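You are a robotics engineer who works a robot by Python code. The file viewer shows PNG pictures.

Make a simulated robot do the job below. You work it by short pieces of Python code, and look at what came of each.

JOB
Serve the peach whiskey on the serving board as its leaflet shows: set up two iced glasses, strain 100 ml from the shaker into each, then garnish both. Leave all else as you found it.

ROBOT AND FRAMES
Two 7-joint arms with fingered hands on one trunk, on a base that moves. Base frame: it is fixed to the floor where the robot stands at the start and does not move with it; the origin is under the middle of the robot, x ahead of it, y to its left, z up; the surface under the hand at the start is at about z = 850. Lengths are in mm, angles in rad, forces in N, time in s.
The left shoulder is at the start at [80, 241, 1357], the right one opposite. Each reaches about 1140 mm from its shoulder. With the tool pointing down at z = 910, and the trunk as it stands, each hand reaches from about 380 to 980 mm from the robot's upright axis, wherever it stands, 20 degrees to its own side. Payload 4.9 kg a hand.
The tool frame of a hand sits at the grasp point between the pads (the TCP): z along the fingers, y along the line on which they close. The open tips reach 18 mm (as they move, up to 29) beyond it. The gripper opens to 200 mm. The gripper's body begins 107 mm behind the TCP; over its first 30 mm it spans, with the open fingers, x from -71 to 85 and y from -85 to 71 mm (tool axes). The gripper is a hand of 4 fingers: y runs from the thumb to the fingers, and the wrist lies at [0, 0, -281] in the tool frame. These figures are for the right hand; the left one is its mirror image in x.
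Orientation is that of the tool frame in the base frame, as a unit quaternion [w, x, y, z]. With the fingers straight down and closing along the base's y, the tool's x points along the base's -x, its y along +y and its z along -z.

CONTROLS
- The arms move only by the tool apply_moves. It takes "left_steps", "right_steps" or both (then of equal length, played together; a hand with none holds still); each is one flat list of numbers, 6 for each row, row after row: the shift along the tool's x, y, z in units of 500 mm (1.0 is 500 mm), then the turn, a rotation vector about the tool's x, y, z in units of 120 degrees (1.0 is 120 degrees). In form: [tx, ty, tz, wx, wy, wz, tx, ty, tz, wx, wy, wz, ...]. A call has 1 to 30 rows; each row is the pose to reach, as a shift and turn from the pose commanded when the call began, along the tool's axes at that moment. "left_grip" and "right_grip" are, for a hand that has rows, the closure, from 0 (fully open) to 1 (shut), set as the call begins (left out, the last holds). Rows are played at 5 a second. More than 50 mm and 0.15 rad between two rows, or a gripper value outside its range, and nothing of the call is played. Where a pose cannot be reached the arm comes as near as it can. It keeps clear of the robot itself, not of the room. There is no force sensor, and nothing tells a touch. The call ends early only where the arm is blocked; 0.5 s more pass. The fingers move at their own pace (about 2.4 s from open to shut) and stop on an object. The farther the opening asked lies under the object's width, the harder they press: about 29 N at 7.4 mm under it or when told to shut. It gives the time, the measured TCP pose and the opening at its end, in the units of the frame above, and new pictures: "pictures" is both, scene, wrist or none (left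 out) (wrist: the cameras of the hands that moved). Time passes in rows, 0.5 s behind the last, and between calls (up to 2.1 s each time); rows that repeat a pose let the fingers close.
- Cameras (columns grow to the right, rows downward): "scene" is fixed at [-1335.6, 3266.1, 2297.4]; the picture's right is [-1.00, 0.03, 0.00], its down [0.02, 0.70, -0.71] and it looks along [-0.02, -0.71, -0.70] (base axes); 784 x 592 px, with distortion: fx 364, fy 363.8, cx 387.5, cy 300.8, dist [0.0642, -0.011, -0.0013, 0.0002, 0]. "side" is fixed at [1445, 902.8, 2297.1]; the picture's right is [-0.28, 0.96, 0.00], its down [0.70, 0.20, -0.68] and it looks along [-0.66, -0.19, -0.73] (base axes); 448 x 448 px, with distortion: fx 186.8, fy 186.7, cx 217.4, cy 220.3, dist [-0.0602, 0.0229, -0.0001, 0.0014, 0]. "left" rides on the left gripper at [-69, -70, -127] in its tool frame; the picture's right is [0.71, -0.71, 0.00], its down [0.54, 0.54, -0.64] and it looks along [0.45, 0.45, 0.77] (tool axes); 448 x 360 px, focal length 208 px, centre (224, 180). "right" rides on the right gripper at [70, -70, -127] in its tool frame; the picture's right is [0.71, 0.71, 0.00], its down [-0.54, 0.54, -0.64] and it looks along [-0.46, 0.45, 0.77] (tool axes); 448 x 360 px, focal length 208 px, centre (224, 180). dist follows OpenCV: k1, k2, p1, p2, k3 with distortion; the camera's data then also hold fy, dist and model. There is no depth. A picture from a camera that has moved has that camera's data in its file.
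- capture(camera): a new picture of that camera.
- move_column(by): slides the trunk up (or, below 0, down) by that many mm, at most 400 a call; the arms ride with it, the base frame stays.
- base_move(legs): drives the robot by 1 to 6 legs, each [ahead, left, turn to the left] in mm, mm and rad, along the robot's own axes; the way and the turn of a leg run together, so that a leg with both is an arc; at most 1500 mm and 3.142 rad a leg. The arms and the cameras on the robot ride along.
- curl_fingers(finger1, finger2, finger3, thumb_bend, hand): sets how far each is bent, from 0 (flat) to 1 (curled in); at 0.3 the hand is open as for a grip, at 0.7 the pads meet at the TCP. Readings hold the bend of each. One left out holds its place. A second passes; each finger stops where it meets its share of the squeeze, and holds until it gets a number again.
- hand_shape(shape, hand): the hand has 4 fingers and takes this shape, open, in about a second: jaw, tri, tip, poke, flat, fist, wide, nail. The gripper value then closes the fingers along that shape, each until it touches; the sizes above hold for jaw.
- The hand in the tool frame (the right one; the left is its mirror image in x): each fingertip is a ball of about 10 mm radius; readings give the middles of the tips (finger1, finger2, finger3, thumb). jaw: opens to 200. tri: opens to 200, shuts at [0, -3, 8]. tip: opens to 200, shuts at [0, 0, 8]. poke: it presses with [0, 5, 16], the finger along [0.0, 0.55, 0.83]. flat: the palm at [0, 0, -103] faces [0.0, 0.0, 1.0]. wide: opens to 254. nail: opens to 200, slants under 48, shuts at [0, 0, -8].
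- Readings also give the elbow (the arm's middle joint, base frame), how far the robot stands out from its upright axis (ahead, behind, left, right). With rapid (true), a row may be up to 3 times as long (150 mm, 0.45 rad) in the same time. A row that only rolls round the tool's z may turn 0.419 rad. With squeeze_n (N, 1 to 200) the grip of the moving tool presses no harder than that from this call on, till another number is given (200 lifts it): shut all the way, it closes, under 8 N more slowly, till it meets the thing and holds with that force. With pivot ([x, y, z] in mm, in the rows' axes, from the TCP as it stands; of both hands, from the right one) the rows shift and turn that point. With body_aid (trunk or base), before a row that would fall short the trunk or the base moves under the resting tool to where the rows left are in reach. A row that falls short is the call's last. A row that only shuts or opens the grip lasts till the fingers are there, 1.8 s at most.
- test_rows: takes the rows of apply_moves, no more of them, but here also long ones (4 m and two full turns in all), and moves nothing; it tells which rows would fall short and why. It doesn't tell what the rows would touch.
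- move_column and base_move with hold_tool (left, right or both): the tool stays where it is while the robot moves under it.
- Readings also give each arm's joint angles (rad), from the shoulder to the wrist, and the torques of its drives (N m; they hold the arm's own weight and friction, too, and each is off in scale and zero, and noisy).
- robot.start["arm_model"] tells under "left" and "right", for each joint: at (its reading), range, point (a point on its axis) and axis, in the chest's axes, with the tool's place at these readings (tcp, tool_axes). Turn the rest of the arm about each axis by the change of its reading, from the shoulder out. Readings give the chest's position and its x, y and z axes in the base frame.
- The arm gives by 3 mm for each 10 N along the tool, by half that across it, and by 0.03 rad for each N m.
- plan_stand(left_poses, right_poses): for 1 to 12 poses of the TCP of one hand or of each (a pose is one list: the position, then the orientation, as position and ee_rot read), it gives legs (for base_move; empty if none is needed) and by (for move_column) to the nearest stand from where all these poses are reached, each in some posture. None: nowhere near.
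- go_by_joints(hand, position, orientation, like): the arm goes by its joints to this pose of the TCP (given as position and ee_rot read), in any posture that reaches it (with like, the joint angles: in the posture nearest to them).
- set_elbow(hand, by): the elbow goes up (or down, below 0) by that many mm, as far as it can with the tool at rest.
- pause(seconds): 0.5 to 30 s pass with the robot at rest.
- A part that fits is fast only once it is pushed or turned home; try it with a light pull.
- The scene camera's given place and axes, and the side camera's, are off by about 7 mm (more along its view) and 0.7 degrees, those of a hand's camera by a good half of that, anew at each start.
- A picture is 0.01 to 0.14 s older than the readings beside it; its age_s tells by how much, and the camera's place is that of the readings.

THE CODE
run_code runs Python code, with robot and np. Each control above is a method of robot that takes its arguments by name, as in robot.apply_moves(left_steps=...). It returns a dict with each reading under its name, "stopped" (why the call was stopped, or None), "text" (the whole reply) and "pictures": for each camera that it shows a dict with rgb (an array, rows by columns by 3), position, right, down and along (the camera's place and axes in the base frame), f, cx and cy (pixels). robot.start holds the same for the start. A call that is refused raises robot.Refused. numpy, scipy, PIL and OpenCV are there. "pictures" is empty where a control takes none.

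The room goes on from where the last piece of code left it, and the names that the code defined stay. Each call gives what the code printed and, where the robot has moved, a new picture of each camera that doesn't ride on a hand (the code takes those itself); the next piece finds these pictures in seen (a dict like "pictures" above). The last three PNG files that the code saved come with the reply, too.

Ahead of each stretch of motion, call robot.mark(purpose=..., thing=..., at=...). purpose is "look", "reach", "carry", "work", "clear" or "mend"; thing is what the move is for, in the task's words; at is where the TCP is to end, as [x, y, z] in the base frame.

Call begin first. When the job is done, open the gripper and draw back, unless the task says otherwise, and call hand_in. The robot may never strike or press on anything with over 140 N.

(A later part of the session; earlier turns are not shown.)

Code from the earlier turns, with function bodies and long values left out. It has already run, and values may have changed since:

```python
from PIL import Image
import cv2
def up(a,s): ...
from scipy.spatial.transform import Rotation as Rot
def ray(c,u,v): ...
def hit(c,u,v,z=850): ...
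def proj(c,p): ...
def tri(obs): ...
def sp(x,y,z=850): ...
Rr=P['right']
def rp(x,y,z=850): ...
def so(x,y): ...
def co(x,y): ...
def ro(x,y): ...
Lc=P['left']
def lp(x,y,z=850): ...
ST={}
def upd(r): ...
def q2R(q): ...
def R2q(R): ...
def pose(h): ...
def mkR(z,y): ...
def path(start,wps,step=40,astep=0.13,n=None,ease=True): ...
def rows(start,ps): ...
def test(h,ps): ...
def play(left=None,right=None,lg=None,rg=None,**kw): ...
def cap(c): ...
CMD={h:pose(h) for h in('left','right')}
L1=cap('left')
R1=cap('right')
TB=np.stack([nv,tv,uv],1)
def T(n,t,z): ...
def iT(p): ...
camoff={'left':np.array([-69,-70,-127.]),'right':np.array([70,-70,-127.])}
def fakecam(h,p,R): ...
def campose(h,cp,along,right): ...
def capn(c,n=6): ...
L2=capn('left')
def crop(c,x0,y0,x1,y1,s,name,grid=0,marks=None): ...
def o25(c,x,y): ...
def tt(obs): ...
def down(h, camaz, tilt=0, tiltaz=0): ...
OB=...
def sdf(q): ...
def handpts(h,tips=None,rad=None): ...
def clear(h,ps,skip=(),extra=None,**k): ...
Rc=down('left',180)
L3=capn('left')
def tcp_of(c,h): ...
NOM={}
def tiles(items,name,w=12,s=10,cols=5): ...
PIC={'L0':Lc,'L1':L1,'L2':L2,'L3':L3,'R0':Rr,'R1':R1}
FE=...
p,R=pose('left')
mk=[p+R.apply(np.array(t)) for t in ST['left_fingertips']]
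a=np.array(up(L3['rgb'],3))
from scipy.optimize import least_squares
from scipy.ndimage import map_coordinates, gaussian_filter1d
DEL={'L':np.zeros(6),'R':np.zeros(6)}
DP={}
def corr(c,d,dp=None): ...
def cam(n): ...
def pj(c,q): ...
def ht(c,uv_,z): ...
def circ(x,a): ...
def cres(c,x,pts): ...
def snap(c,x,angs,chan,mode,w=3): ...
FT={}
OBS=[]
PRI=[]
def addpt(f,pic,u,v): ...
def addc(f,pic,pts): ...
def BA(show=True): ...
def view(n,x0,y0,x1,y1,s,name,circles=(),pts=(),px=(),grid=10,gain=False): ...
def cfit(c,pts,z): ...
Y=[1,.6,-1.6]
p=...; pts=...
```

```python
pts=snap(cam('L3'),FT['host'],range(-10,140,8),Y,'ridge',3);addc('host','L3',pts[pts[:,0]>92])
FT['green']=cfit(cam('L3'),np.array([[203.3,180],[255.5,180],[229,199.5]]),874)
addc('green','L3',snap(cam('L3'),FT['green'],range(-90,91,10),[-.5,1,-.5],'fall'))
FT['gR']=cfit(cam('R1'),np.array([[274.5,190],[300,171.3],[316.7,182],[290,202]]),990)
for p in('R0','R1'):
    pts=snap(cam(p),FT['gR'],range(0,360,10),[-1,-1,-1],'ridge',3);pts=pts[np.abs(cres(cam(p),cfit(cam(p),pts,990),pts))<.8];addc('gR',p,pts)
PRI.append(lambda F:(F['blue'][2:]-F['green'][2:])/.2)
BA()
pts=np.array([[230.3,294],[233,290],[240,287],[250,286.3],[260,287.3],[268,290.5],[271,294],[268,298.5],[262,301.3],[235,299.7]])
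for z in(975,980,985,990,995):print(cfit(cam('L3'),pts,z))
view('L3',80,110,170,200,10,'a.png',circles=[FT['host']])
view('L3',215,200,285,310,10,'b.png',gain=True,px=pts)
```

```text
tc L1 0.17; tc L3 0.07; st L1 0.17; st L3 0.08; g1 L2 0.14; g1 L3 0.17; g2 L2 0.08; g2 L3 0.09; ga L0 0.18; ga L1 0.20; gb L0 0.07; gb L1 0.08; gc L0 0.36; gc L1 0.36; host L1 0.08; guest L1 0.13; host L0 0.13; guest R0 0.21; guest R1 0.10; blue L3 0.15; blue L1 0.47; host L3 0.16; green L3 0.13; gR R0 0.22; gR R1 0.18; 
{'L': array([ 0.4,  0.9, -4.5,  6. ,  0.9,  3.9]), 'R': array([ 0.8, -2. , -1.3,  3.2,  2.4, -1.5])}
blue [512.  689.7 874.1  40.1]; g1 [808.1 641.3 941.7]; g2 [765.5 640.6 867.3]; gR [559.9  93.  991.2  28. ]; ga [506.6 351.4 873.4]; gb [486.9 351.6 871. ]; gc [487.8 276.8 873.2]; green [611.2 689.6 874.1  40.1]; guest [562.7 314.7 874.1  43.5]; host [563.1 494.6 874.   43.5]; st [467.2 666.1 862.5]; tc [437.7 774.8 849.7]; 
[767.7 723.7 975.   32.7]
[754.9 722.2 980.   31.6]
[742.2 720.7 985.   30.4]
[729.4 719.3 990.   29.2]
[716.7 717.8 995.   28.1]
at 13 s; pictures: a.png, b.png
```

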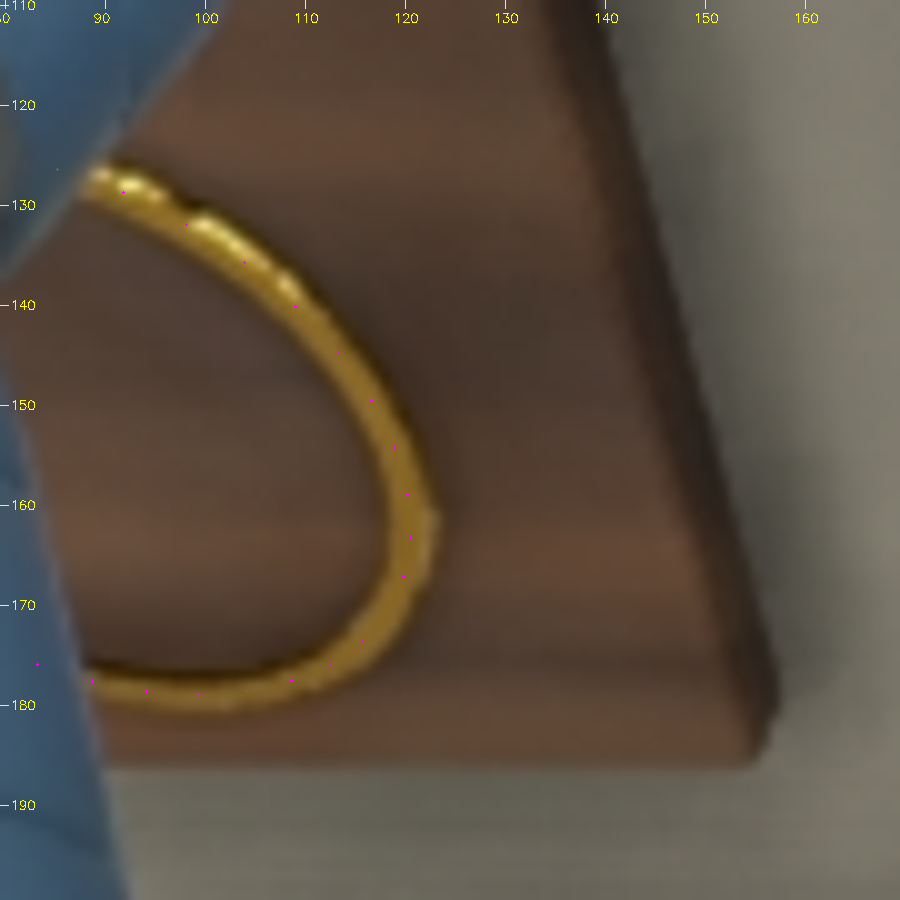

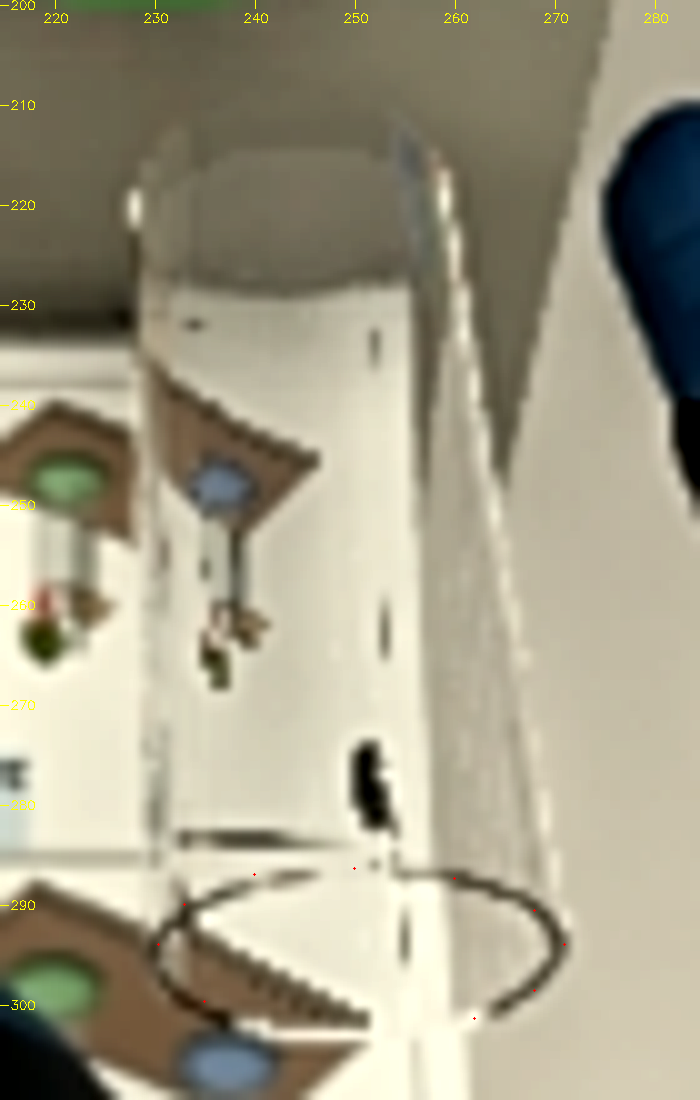

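```python
OB['glassL']=(724,719,31,992);OB['glassR']=(560,93,31,992)
def hold(h,n=1): return [CMD[h]]*n
def grip(h,g,sq=None,n=1):
    kw={} if sq is None else {'squeeze_n':sq}
    return play(**{h:hold(h,n),h[0]+'g':g},**kw)
r=play(left=path(CMD['left'],[(T(512,689.7,920),Rc),(T(512,689.7,880.5),Rc)],step=25),lg=0.48)
print(iT(r['left_position']),r['left_fingertips'])
PIC['L4']=capn('left',3)
r=grip('left',1,10)
print(r['left_fingertips'],r['left_bend'])
PIC['L5']=capn('left',3)
view('L4',100,60,350,320,4,'a.png',circles=[FT['blue'],FT['green']])
view('L5',100,60,350,320,4,'b.png',circles=[FT['blue'],FT['green']])
```

```text
left t 14.6 pos [787.8 341.9 880.9] err [-0.5  0.6  0.4] rot err 0.002 open 98.1 q [-0.831, 1.18, 1.826, 2.143, -1.105, -1.585, -2.149] elbow [481.1, 66.1, 1176.0]
[511.3 690.  880.9] [[-56.6, 1.0, 7.7], [0.4, 56.2, 8.0], [56.7, 0.5, 7.9], [-0.2, -59.1, 8.3]]
left t 16.3 pos [788.  341.7 880.6] err [-0.3  0.4  0.1] rot err 0.002 open 76.8 q [-0.831, 1.18, 1.826, 2.143, -1.105, -1.585, -2.147] elbow [481.1, 66.1, 1176.0]
[[-47.8, -0.2, 7.8], [0.7, 48.1, 8.1], [45.2, 0.0, 7.0], [-0.3, -46.8, 8.5]] [0.55, 0.55, 0.55, 0.55]
at 16 s; pictures: scene, side, a.png, b.png
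```

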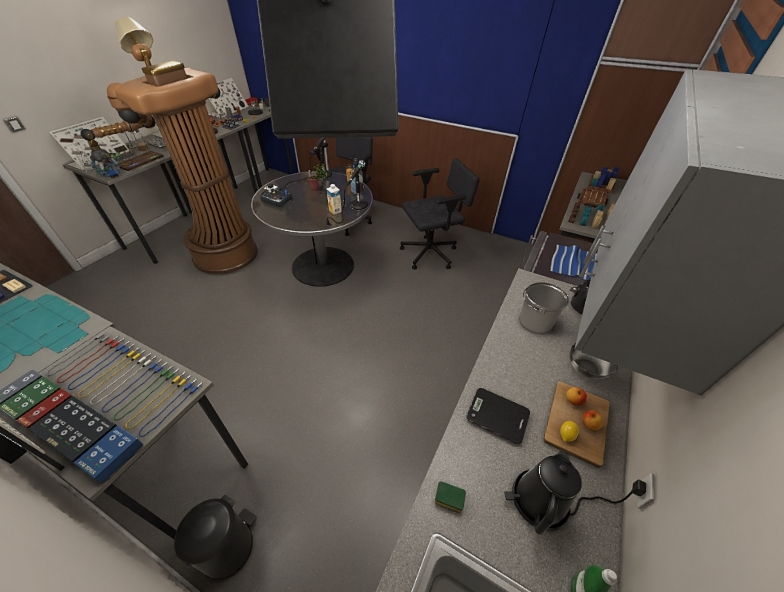

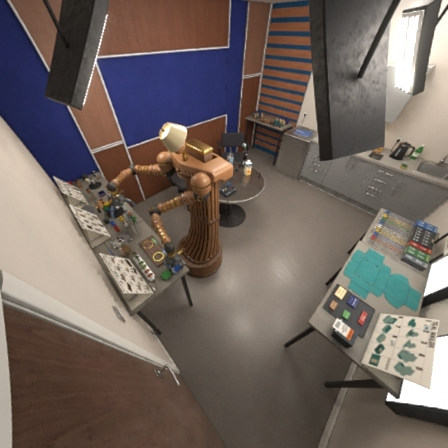

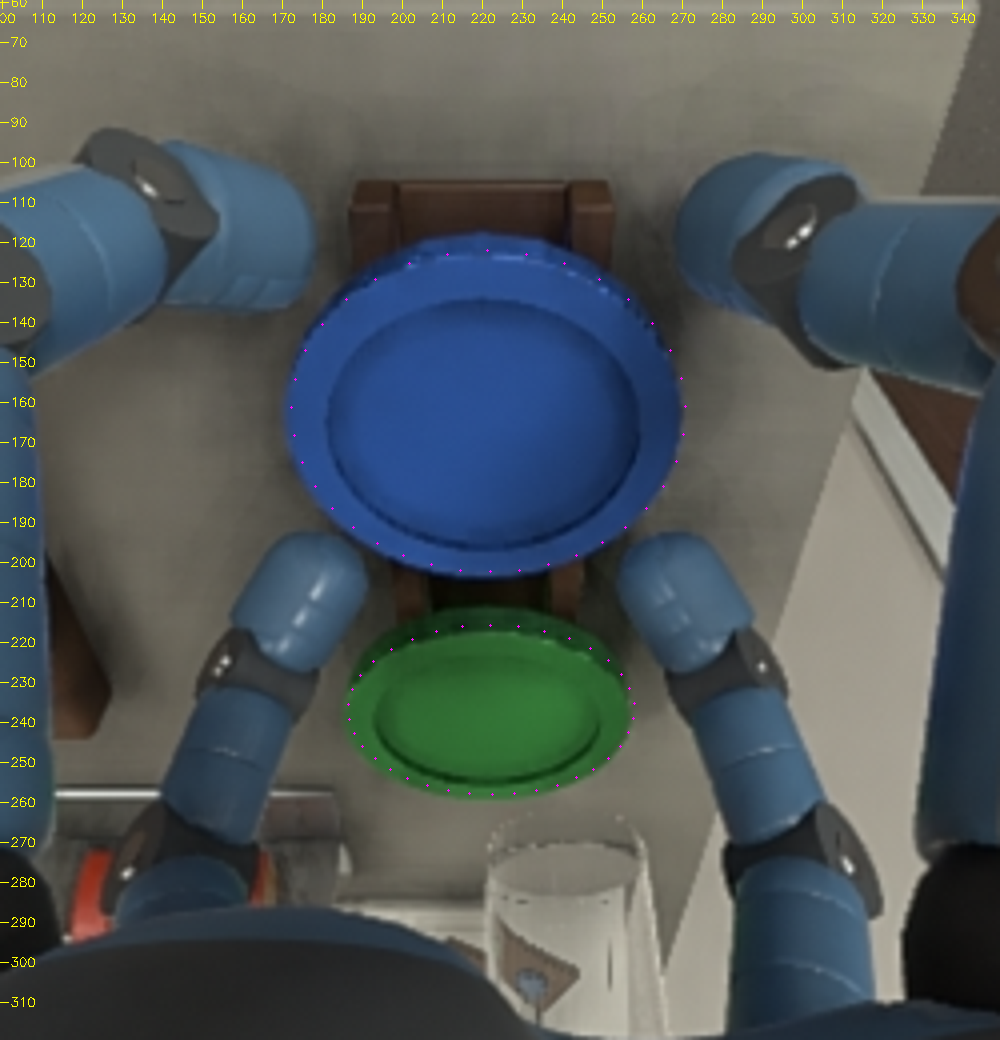

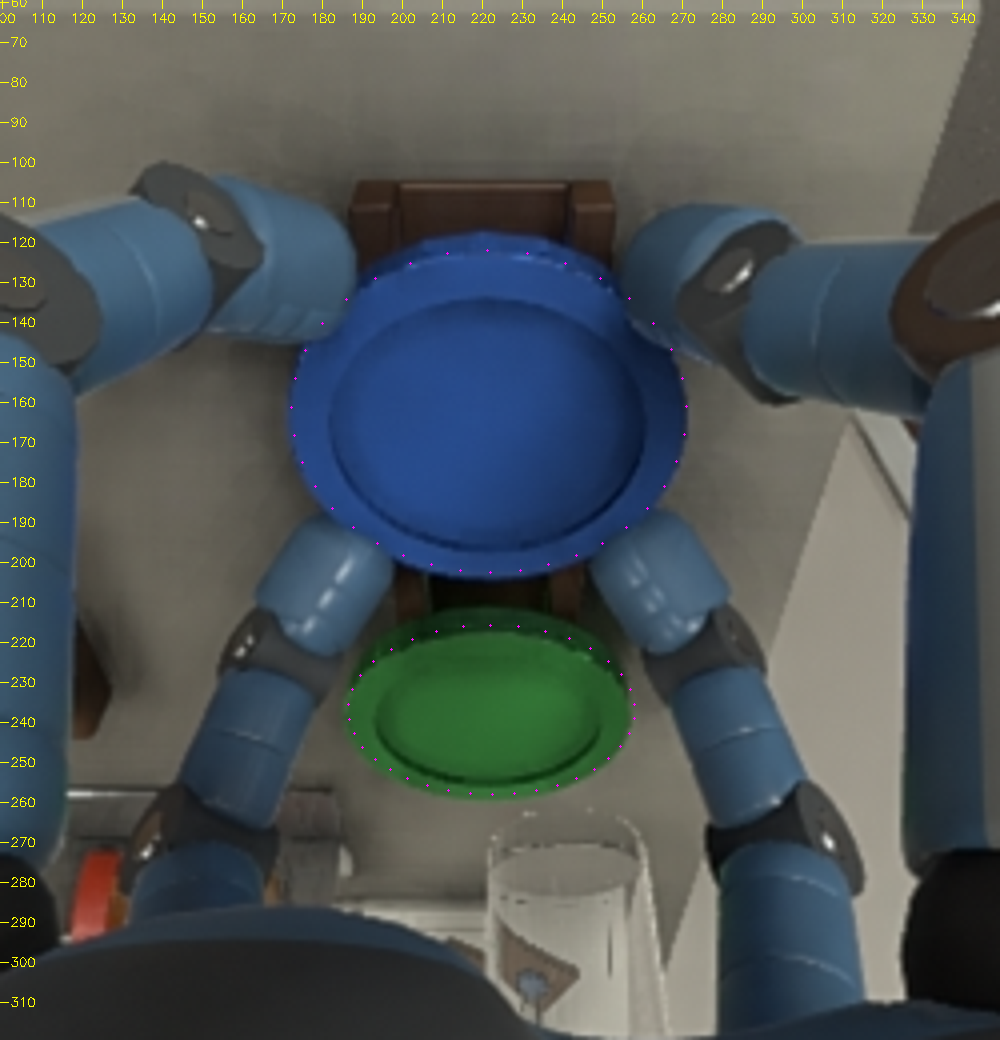

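```python
addc('blue','L4',snap(cam('L4'),FT['blue'],list(range(-90,-60,8))+list(range(-24,25,8))+list(range(66,91,8)),[-1,0,1],'fall'))
addc('green','L4',snap(cam('L4'),FT['green'],range(-90,91,10),[-.5,1,-.5],'fall'))
addpt('st','L4',187,111.5)
BA()
hn,ht_=FT['host'][:2]
robot.mark(purpose="carry",thing="the blue coaster",at=list(T(hn,ht_,890)))
r=play(left=path(CMD['left'],[(T(512,689.7,905),Rc),(T(535,600,935),Rc),(T(hn,ht_+10,925),Rc),(T(hn,ht_,905),Rc)],step=30))
print(iT(r['left_position']),r['left_fingertips'])
PIC['L6']=capn('left',3)
view('L6',100,60,350,320,4,'a.png',circles=[FT['host']])
```

```text
tc L1 0.13; tc L3 0.05; st L1 0.17; st L3 0.22; g1 L2 0.17; g1 L3 0.20; g2 L2 0.03; g2 L3 0.04; ga L0 0.18; ga L1 0.20; gb L0 0.06; gb L1 0.07; gc L0 0.36; gc L1 0.36; host L1 0.09; guest L1 0.10; host L0 0.12; guest R0 0.20; guest R1 0.10; blue L3 0.15; blue L1 0.51; host L3 0.17; green L3 0.12; gR R0 0.22; gR R1 0.18; blue L4 0.13; green L4 0.14; st L4 0.12; 
{'L': array([ 0.8,  0.5, -4.2,  5.6, -0.6,  2.6]), 'R': array([ 0.9, -1.6, -1.3,  2.6,  2.4, -1.3])}
blue [512.1 689.  875.   39.9]; g1 [807.3 640.9 942.5]; g2 [764.8 640.2 868.4]; gR [560.   93.3 991.7  28. ]; ga [506.8 351.6 873.6]; gb [487.1 351.8 871.1]; gc [488.  277.1 873. ]; green [611.  688.9 875.   39.8]; guest [562.9 314.9 874.8  43.4]; host [563.1 494.4 874.8  43.5]; st [467.5 665.3 863.7]; tc [438.1 773.9 850.3]; 
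left t 18.7 pos [733.5 147.4 906.4] err [-1.4  0.8  1.4] rot err 0.003 open 76.8 q [-1.18, 1.288, 1.791, 2.059, -1.215, -1.518, -1.709] elbow [341.9, 26.1, 1224.4]
[561.5 494.4 906.4] [[-47.8, -0.2, 7.8], [0.1, 46.5, 7.6], [45.6, 0.2, 8.0], [-0.3, -46.8, 8.5]]
at 19 s; pictures: scene, side, a.png
```

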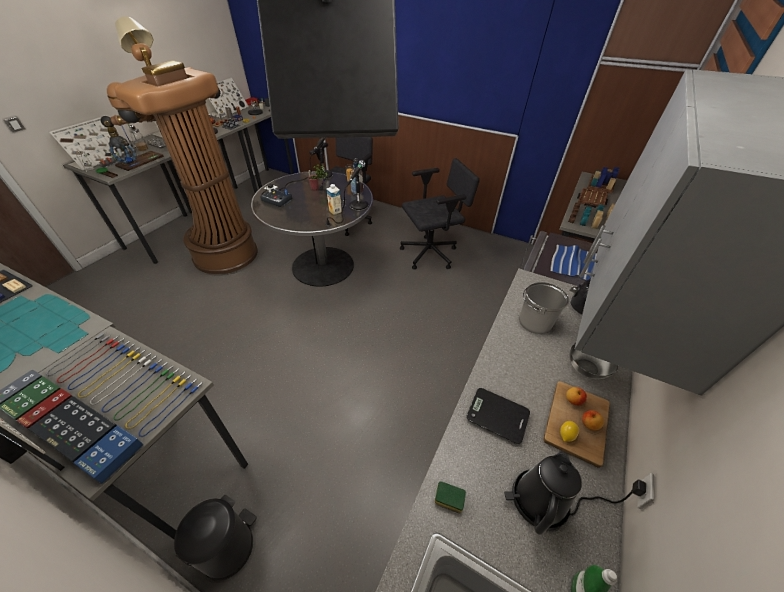

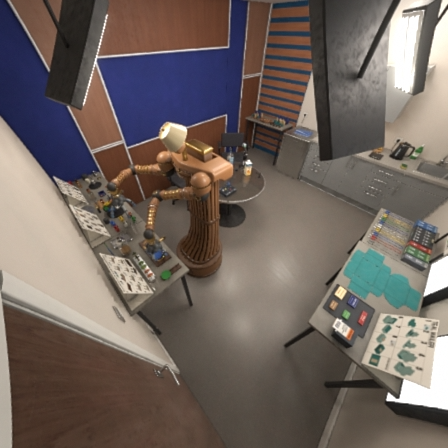

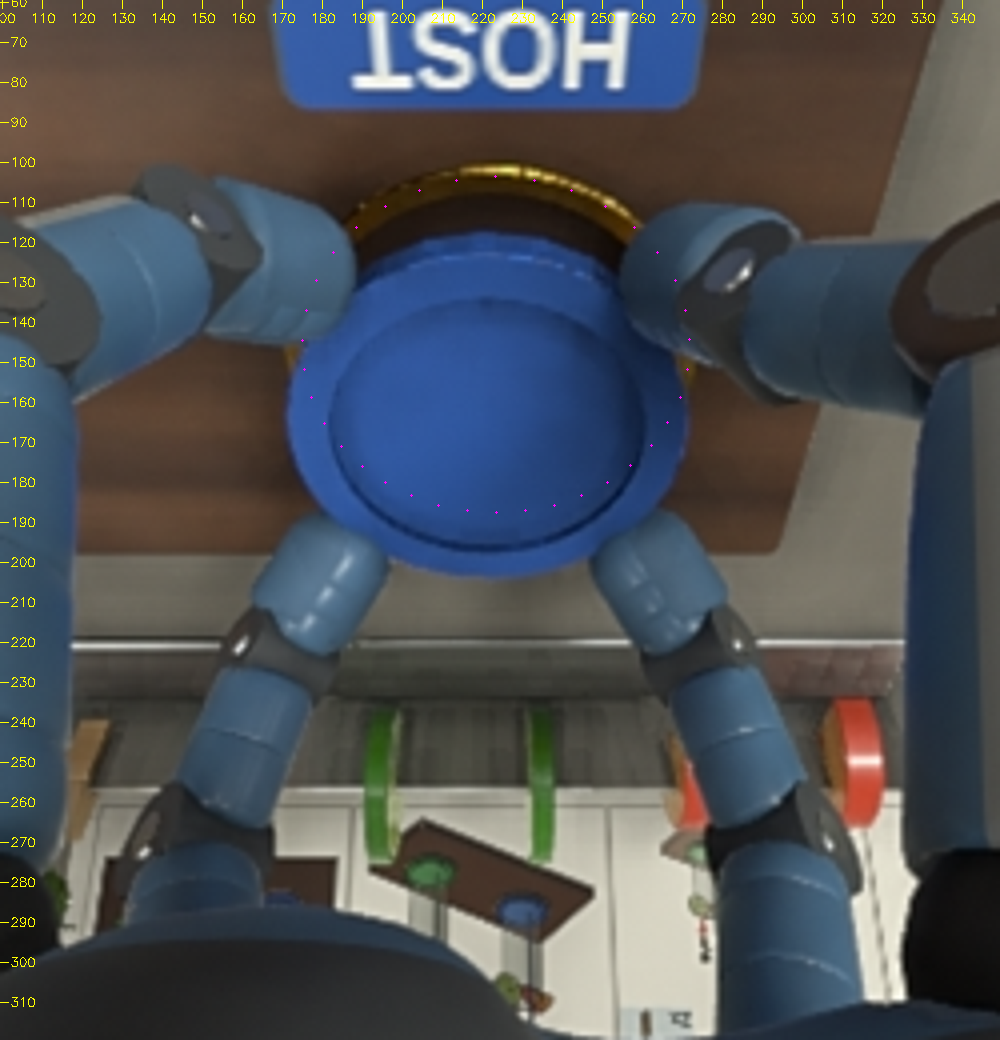

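```python
def fitc(c,x,pts,free=(0,1)):
    x=np.array(x,float);fr=list(free)
    def f(y):
        z=x.copy();z[fr]=y;return cres(c,z,pts)
    s=least_squares(f,x[fr],loss='soft_l1',f_scale=.4);x[fr]=s.x;return x
def held_coaster(n,ch):
    c=cam(n);p=iT(tcp_of(PIC[n],'left')[0]);x=np.array([p[0],p[1],p[2]-5.6,39.9])
    pts=snap(c,x,list(range(-90,-66,6))+list(range(-18,19,6))+list(range(72,91,6)),ch,'fall');x=fitc(c,x,pts,(0,1,2));return x[:3]-p
off=held_coaster('L6',[-1,0,1]);print(off)
print(fitc(cam('L6'),FT['host'],snap(cam('L6'),FT['host'],range(145,216,7),Y,'ridge')))
r=play(left=path(CMD['left'],[(T(hn-off[0]+.5,ht_-off[1],892.5),Rc)],n=3))
print(iT(r['left_position']))
PIC['L7']=capn('left',3)
view('L7',140,80,310,220,6,'a.png',circles=[FT['host']])
```

```text
[-1.5 -0.8 -4.2]
[562.4 495.1 874.8  43.5]
left t 19.8 pos [736.8 147.1 894.4] err [-0.2  0.8  1.9] rot err 0.002 open 76.8 q [-1.175, 1.274, 1.805, 2.042, -1.196, -1.508, -1.703] elbow [341.0, 29.9, 1217.2]
[564.5 495.8 894.4]
at 20 s; pictures: scene, side, a.png
```

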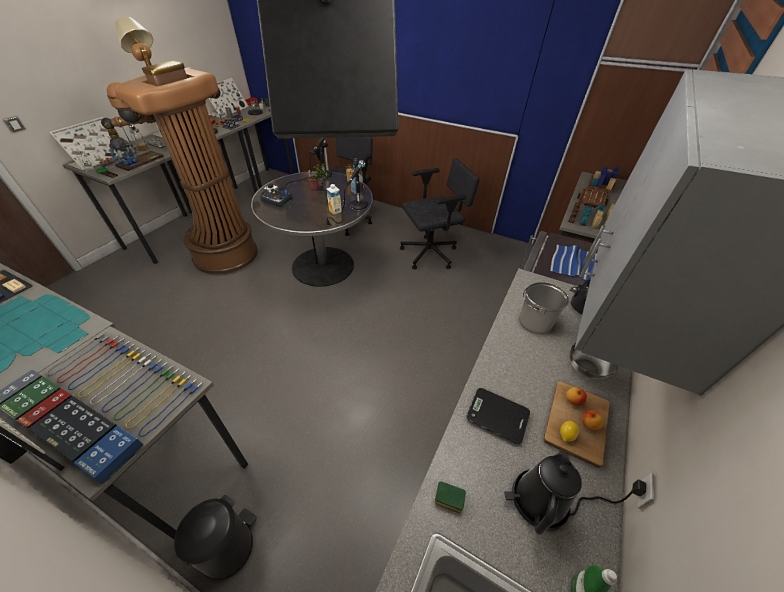

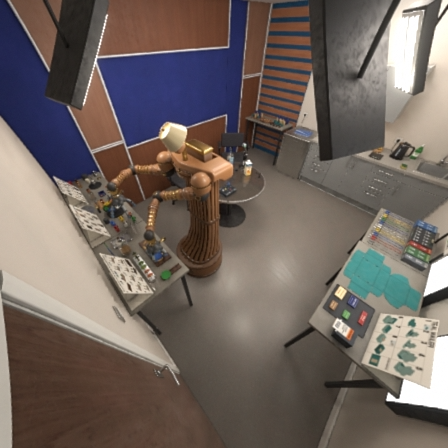

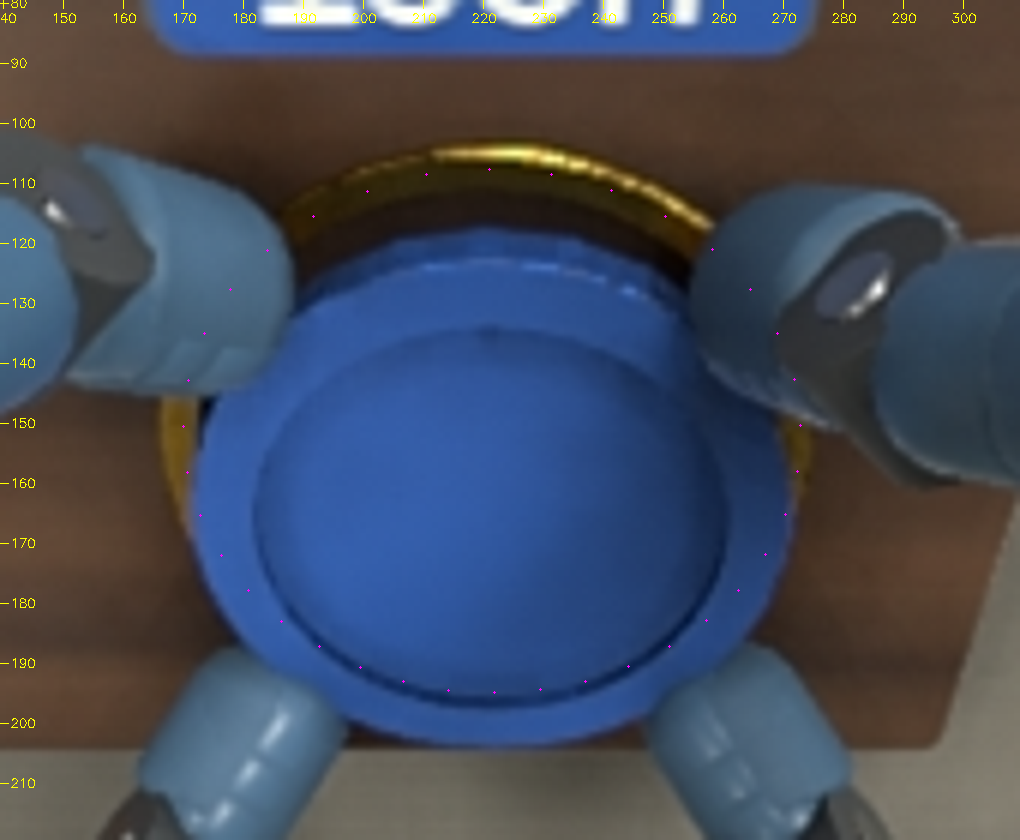

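```python
robot.mark(purpose="clear",thing="the blue coaster",at=list(T(hn,ht_,930)))
p,R=CMD['left']
r=play(left=[(p-[0,0,1.5],R)]*2,lg=0.46)
print(iT(r['left_position']))
PIC['L8']=capn('left',3)
view('L8',140,80,310,220,6,'a.png',circles=[FT['host']])
```

```text
left t 20.6 pos [736.4 147.  892.2] err [-0.6  0.7  1.2] rot err 0.002 open 82.6 q [-1.173, 1.272, 1.806, 2.039, -1.192, -1.506, -1.702] elbow [342.9, 31.6, 1220.3]
[564.2 495.5 892.2]
at 21 s; pictures: scene, side, a.png
```

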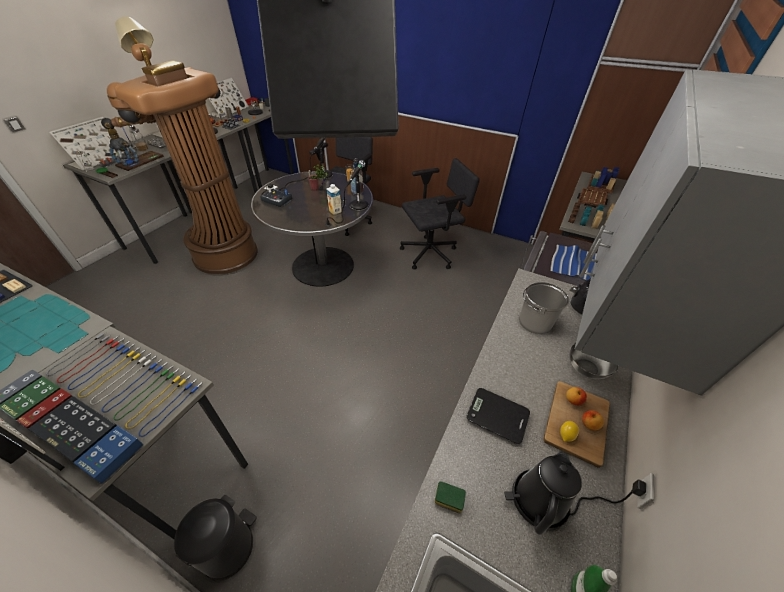

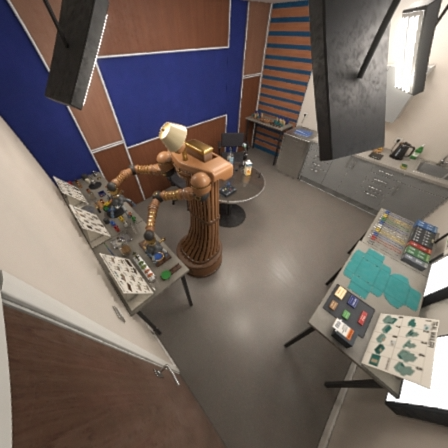

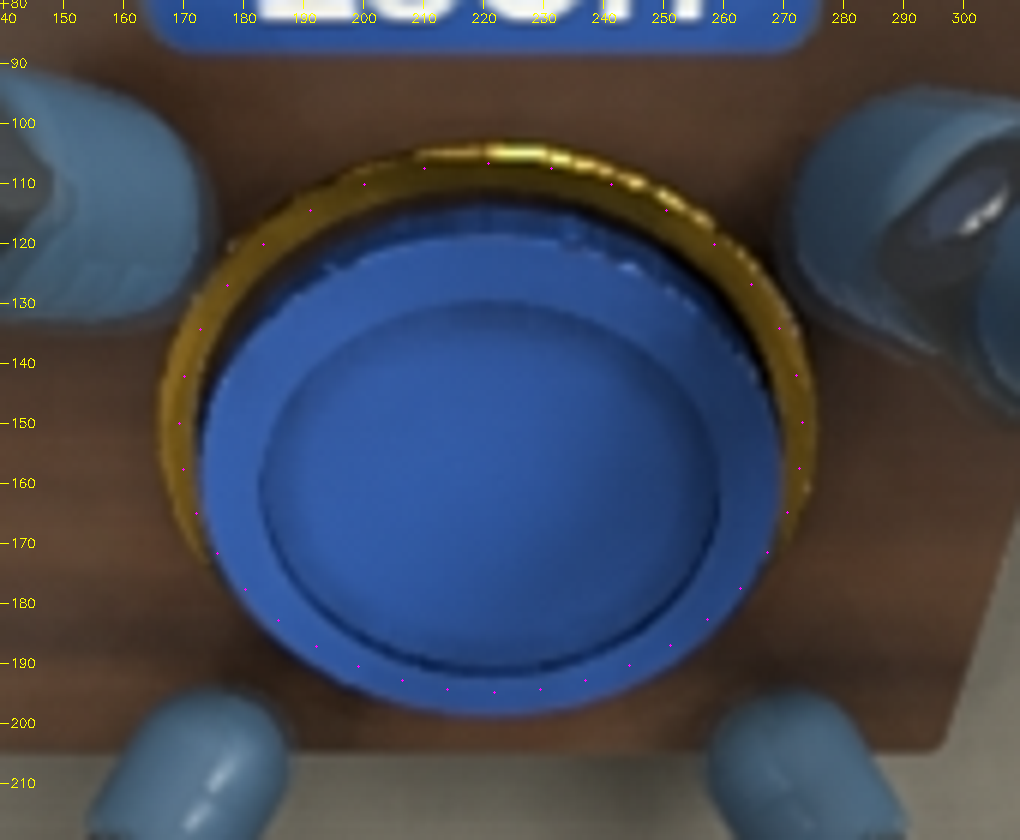

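```python
c=cam('L8');x=np.array([563,495,884,39.9])
pts=snap(c,x,range(-100,101,8),[-1,0,1],'fall',5);FT['cH']=fitc(c,x,pts,(0,1,2));print('coaster',FT['cH'])
pts=np.array([[221,129.3],[182.5,160],[259.6,160],[221,192.6]]);print('recess',cfit(c,pts,FT['cH'][2]))
def toolcam(h):
    n=NOM[h];return corr(dict(position=n[0],right=n[1][:,0],down=n[1][:,1],along=n[1][:,2],f=208.3,cx=224.,cy=180.),DEL[h[0].upper()])
tcL=toolcam('left')
def onplane(c,u,v,ax):
    d=ray(c,u,v);return c['position']-d*c['position'][ax]/d[ax]
for nm,pp in dict(open110=[(147,229),(142,247),(137,284)],r89=[(160,220),(150,241),(139,285)],r57=[(178,205),(165,228),(149,278)],r47=[(183,200),(170,224),(154,276)]).items():
    print(nm,[onplane(tcL,u,v,0) for u,v in pp])
view('L8',0,0,448,360,3,'a.png',grid=20)
```

```text
coaster [565.3 494.3 881.7  39.9]
recess [565.4 494.2 881.7  31.7]
open110 [array([  0. , 114.3,   8.1]), array([  0. , 111.2, -15. ]), array([  0. ,  95.7, -55.1])]
r89 [array([ 0. , 88.9,  5.4]), array([  0. ,  96.9, -15.1]), array([  0. ,  91.4, -57.2])]
r57 [array([ 0. , 59.5,  6.3]), array([  0. ,  73.4, -12.7]), array([  0. ,  77.6, -56.4])]
r47 [array([ 0. , 52.2,  7.8]), array([  0. ,  65.9, -12.5]), array([  0. ,  70.5, -57.3])]
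at 21 s; pictures: a.png
```

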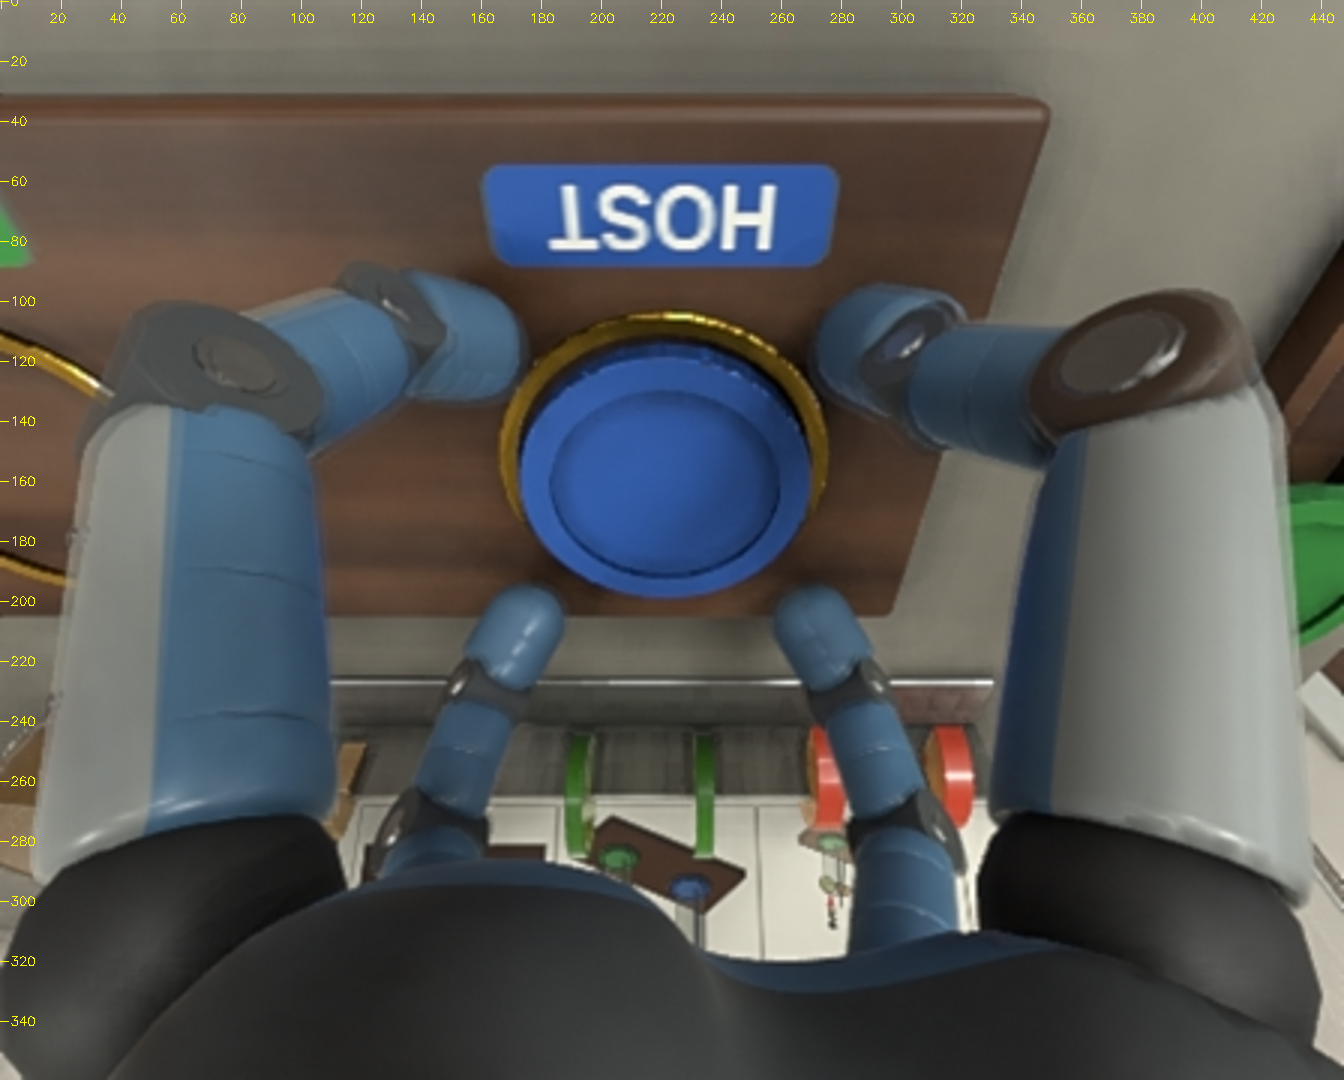

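```python
def handpts(h,tips=None,rad=None):
    if tips is None:
        tips=ST[h+'_fingertips'] if rad is None else [[rad,0,8],[0,rad,8],[-rad,0,8],[0,-rad,8]]
    P_=[]
    for tp in np.array(tips,float):
        d=tp*[1,1,0];r=np.linalg.norm(d);d/=max(r,1e-6);ez=np.array([0,0,1.])
        j2=d*np.interp(r,[10,47,57,89,110,150],[30,65,73,97,111,135])+ez*(tp[2]-21)
        j1=d*np.interp(r,[10,47,57,89,110,150],[52,71,77,91,96,105])+ez*(-57+(tp[2]-8)*.4)
        b=d*55-ez*112
        for a_,b_,ra,rb in((b,j1,16,15),(j1,j2,15,13),(j2,tp,13,10)):
            for s in(1/3,2/3,1):P_.append([*(a_+(b_-a_)*s),ra+(rb-ra)*s])
    for a in np.arange(8)*np.pi/4: P_.append([42*np.cos(a),42*np.sin(a),-135,32])
    for z in(-190,-235,-281): P_.append([0,0,z,52])
    P_.append([*(camoff[h]+[0,0,-10]),24])
    return np.array(P_)
def T2(*o):
    p,e=tri([(cam(n),u,v) for n,u,v in o]);return np.round(iT(p),1),np.round(np.array(e),1).tolist()
print('rack corner',T2(('L3',197.3,203.6),('L4',183.5,258)))
view('L8',100,215,350,315,5.4,'a.png',gain=True)
view('L4',100,240,280,315,7,'b.png',gain=True)
view('L3',90,195,215,260,10,'c.png',gain=True)
```

```text
rack corner (array([678.9, 634.2, 856.8]), [[0.6, 0.1], [-0.8, -0.2]])
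at 21 s; pictures: a.png, b.png, c.png
```

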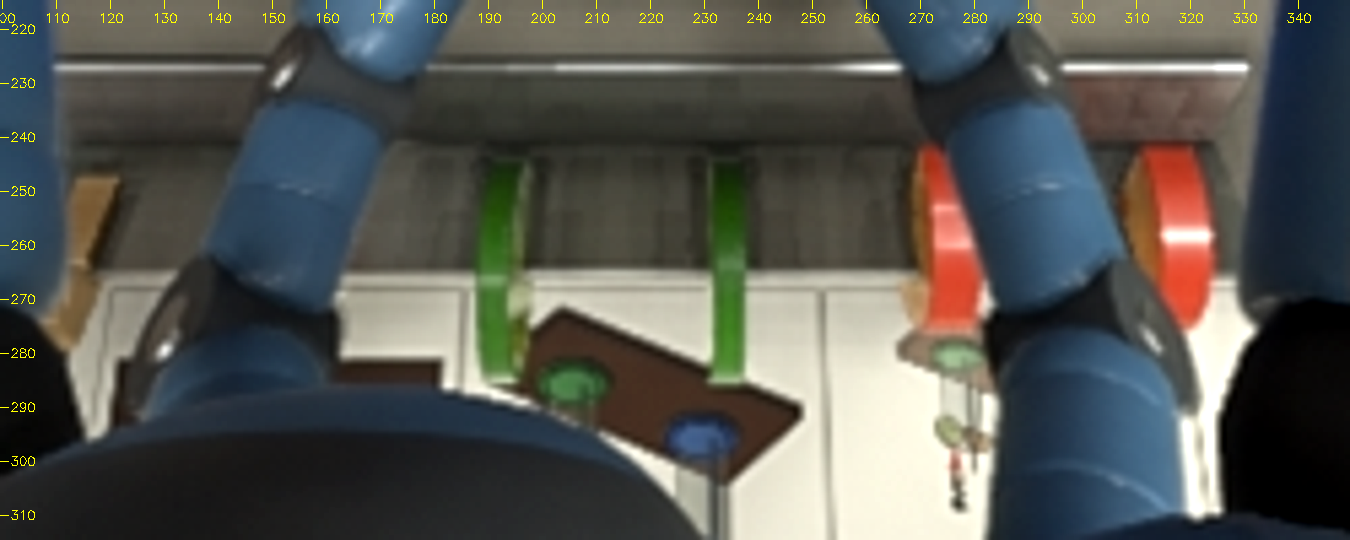

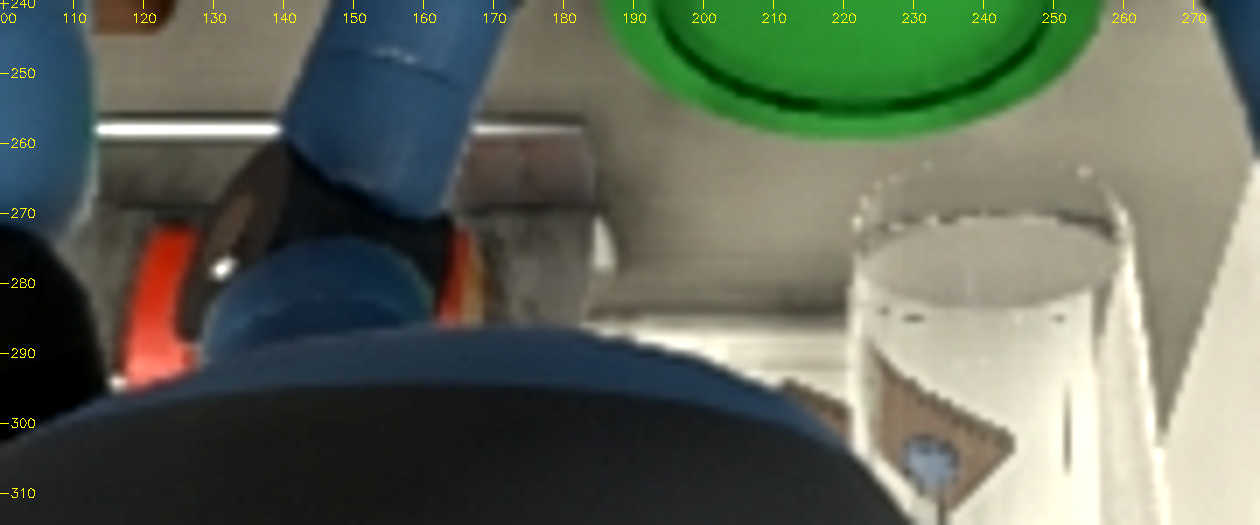

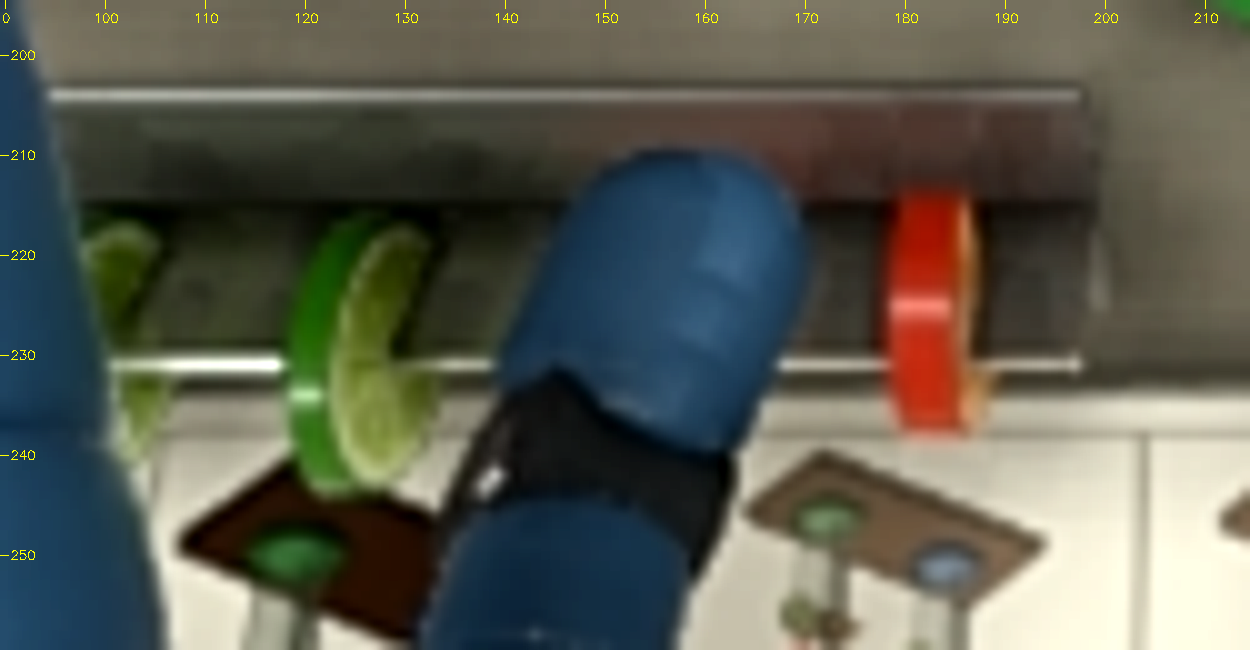

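```python
ps=path(CMD['left'],[(T(564,497,925),Rc),(T(580,600,950),Rc),(T(607,683,925),Rc),(T(611.5,689,900),Rc),(T(611.8,689,880.8),Rc)],step=32)
print(len(ps),clear('left',ps,rad=62))
robot.mark(purpose="reach",thing="the green coaster",at=list(ps[-1][0]))
r=play(left=ps,lg=0.5)
print(iT(r['left_position']))
PIC['L9']=capn('left',3)
view('L9',0,0,448,360,3,'a.png',grid=20,circles=[FT['green'],FT['cH']])
```

```text
10 {'table': (13, 9), 'board': (30, 0), 'rack': (2, 9), 'glassL': (16, 9)}
left t 23.4 pos [874.3 293.4 883.3] err [-0.   2.6  2.5] rot err 0.002 open 98.9 q [-0.73, 1.225, 1.737, 1.883, -1.187, -1.529, -1.979] elbow [522.1, 72.0, 1198.3]
[610.5 691.2 883.3]
at 23 s; pictures: scene, side, a.png
```

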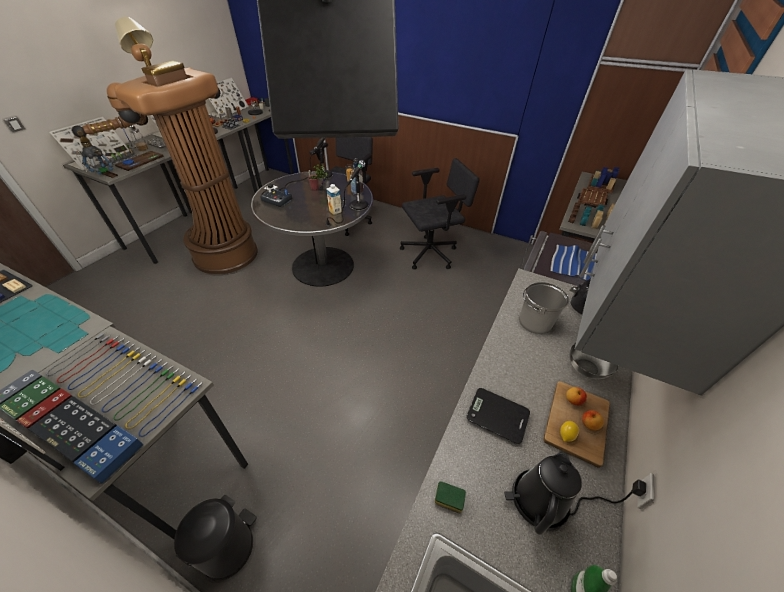

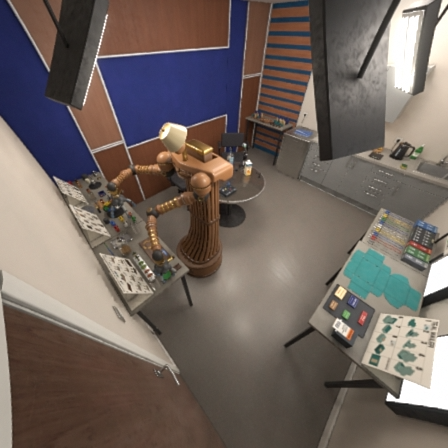

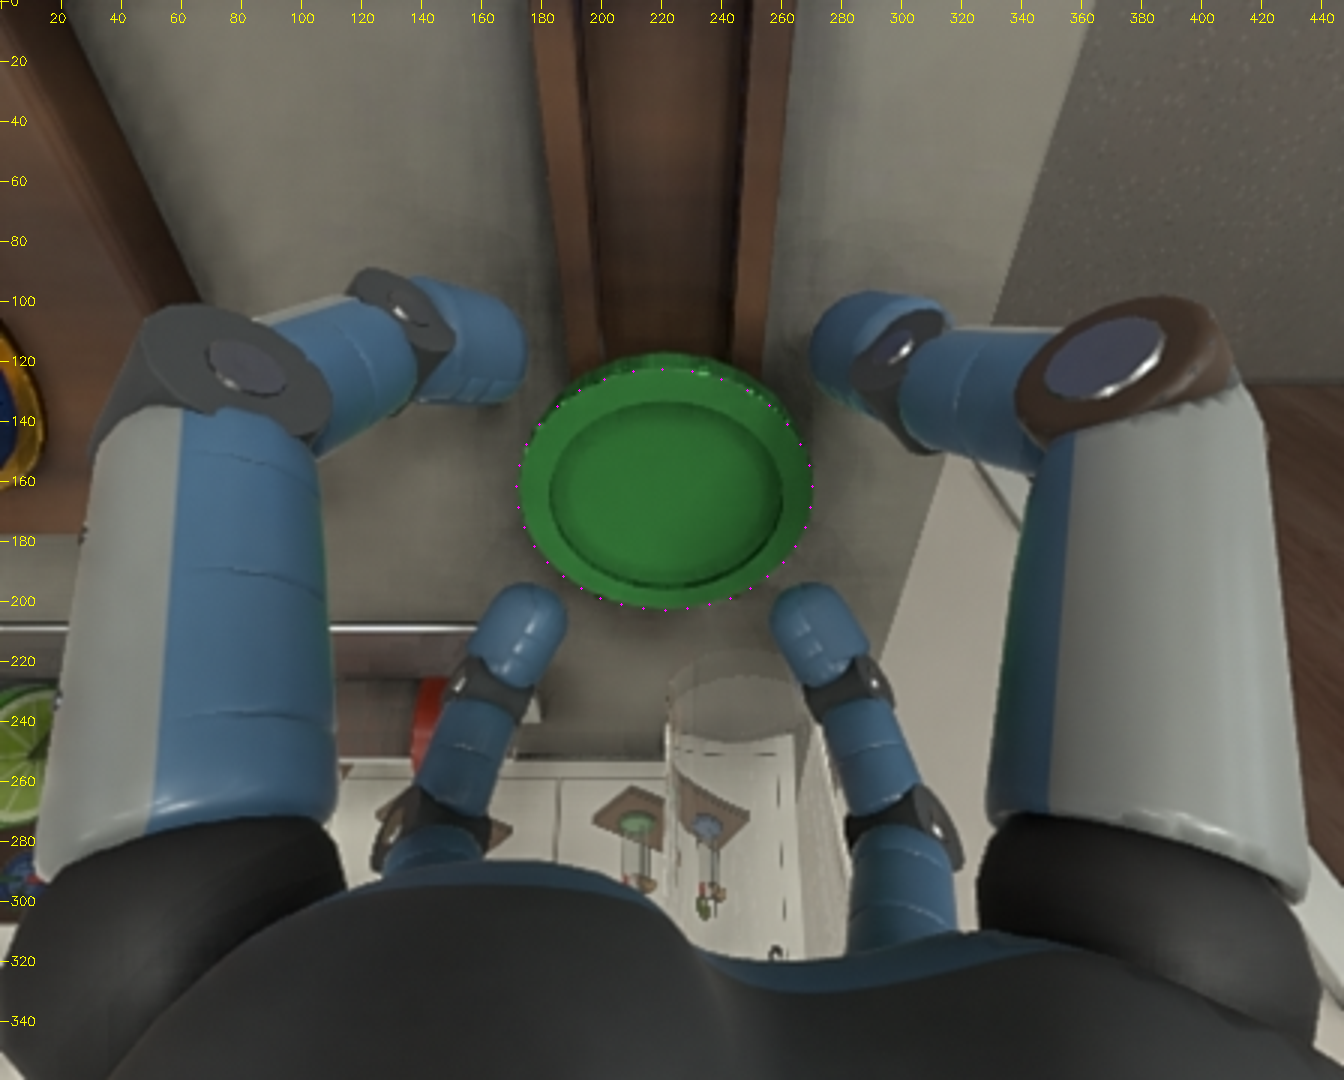

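```python
print(iT(tcp_of(PIC['L9'],'left')[0]),iT(ST['left_position']))
addc('green','L9',snap(cam('L9'),FT['green'],range(-90,91,10),[-.5,1,-.5],'fall'))
r=grip('left',1,10)
PIC['L10']=capn('left',2);c=cam('L10');p=iT(tcp_of(PIC['L10'],'left')[0])
x=fitc(c,FT['green'],snap(c,FT['green'],list(range(-90,-66,6))+list(range(-18,19,6))+list(range(72,91,6)),[-.5,1,-.5],'fall'));off=x[:3]-p;print(off,r['left_fingertips'])
gn,gt=FT['guest'][:2]
ps=path(CMD['left'],[(T(611,688,905),Rc),(T(575,600,945),Rc),(T(562,400,945),Rc),(T(gn-off[0],gt-off[1]+5,920),Rc),(T(gn-off[0],gt-off[1],897),Rc)],step=36)
print(len(ps),clear('left',ps))
robot.mark(purpose="carry",thing="the green coaster",at=list(T(gn,gt,892)))
r=play(left=ps)
PIC['L11']=capn('left',3);print(iT(tcp_of(PIC['L11'],'left')[0]))
view('L11',0,0,448,360,3,'a.png',grid=20,circles=[FT['guest'],FT['cH']])
```

```text
[610.6 690.1 882.2] [610.5 691.2 883.3]
left t 24.8 pos [873.1 292.3 880.8] err [-1.2  1.5  0. ] rot err 0.002 open 75.5 q [-0.73, 1.225, 1.737, 1.88, -1.187, -1.529, -1.977] elbow [522.1, 72.0, 1198.3]
[-0.2 -1.1 -6.8] [[-47.0, 0.2, 8.4], [0.5, 48.2, 8.7], [46.4, -0.1, 7.7], [-1.2, -46.5, 8.0]]
14 {'glassL': (20, 0), 'table': (28, 13), 'rack': (10, 0), 'board': (13, 13)}
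left t 28.2 pos [645.1  -7.3 899.5] err [-0.5  0.6  2.5] rot err 0.002 open 75.8 q [-1.417, 1.333, 1.784, 1.895, -1.271, -1.452, -1.309] elbow [237.4, 36.4, 1245.9]
[562.2 317.2 898.8]
at 28 s; pictures: scene, side, a.png
```

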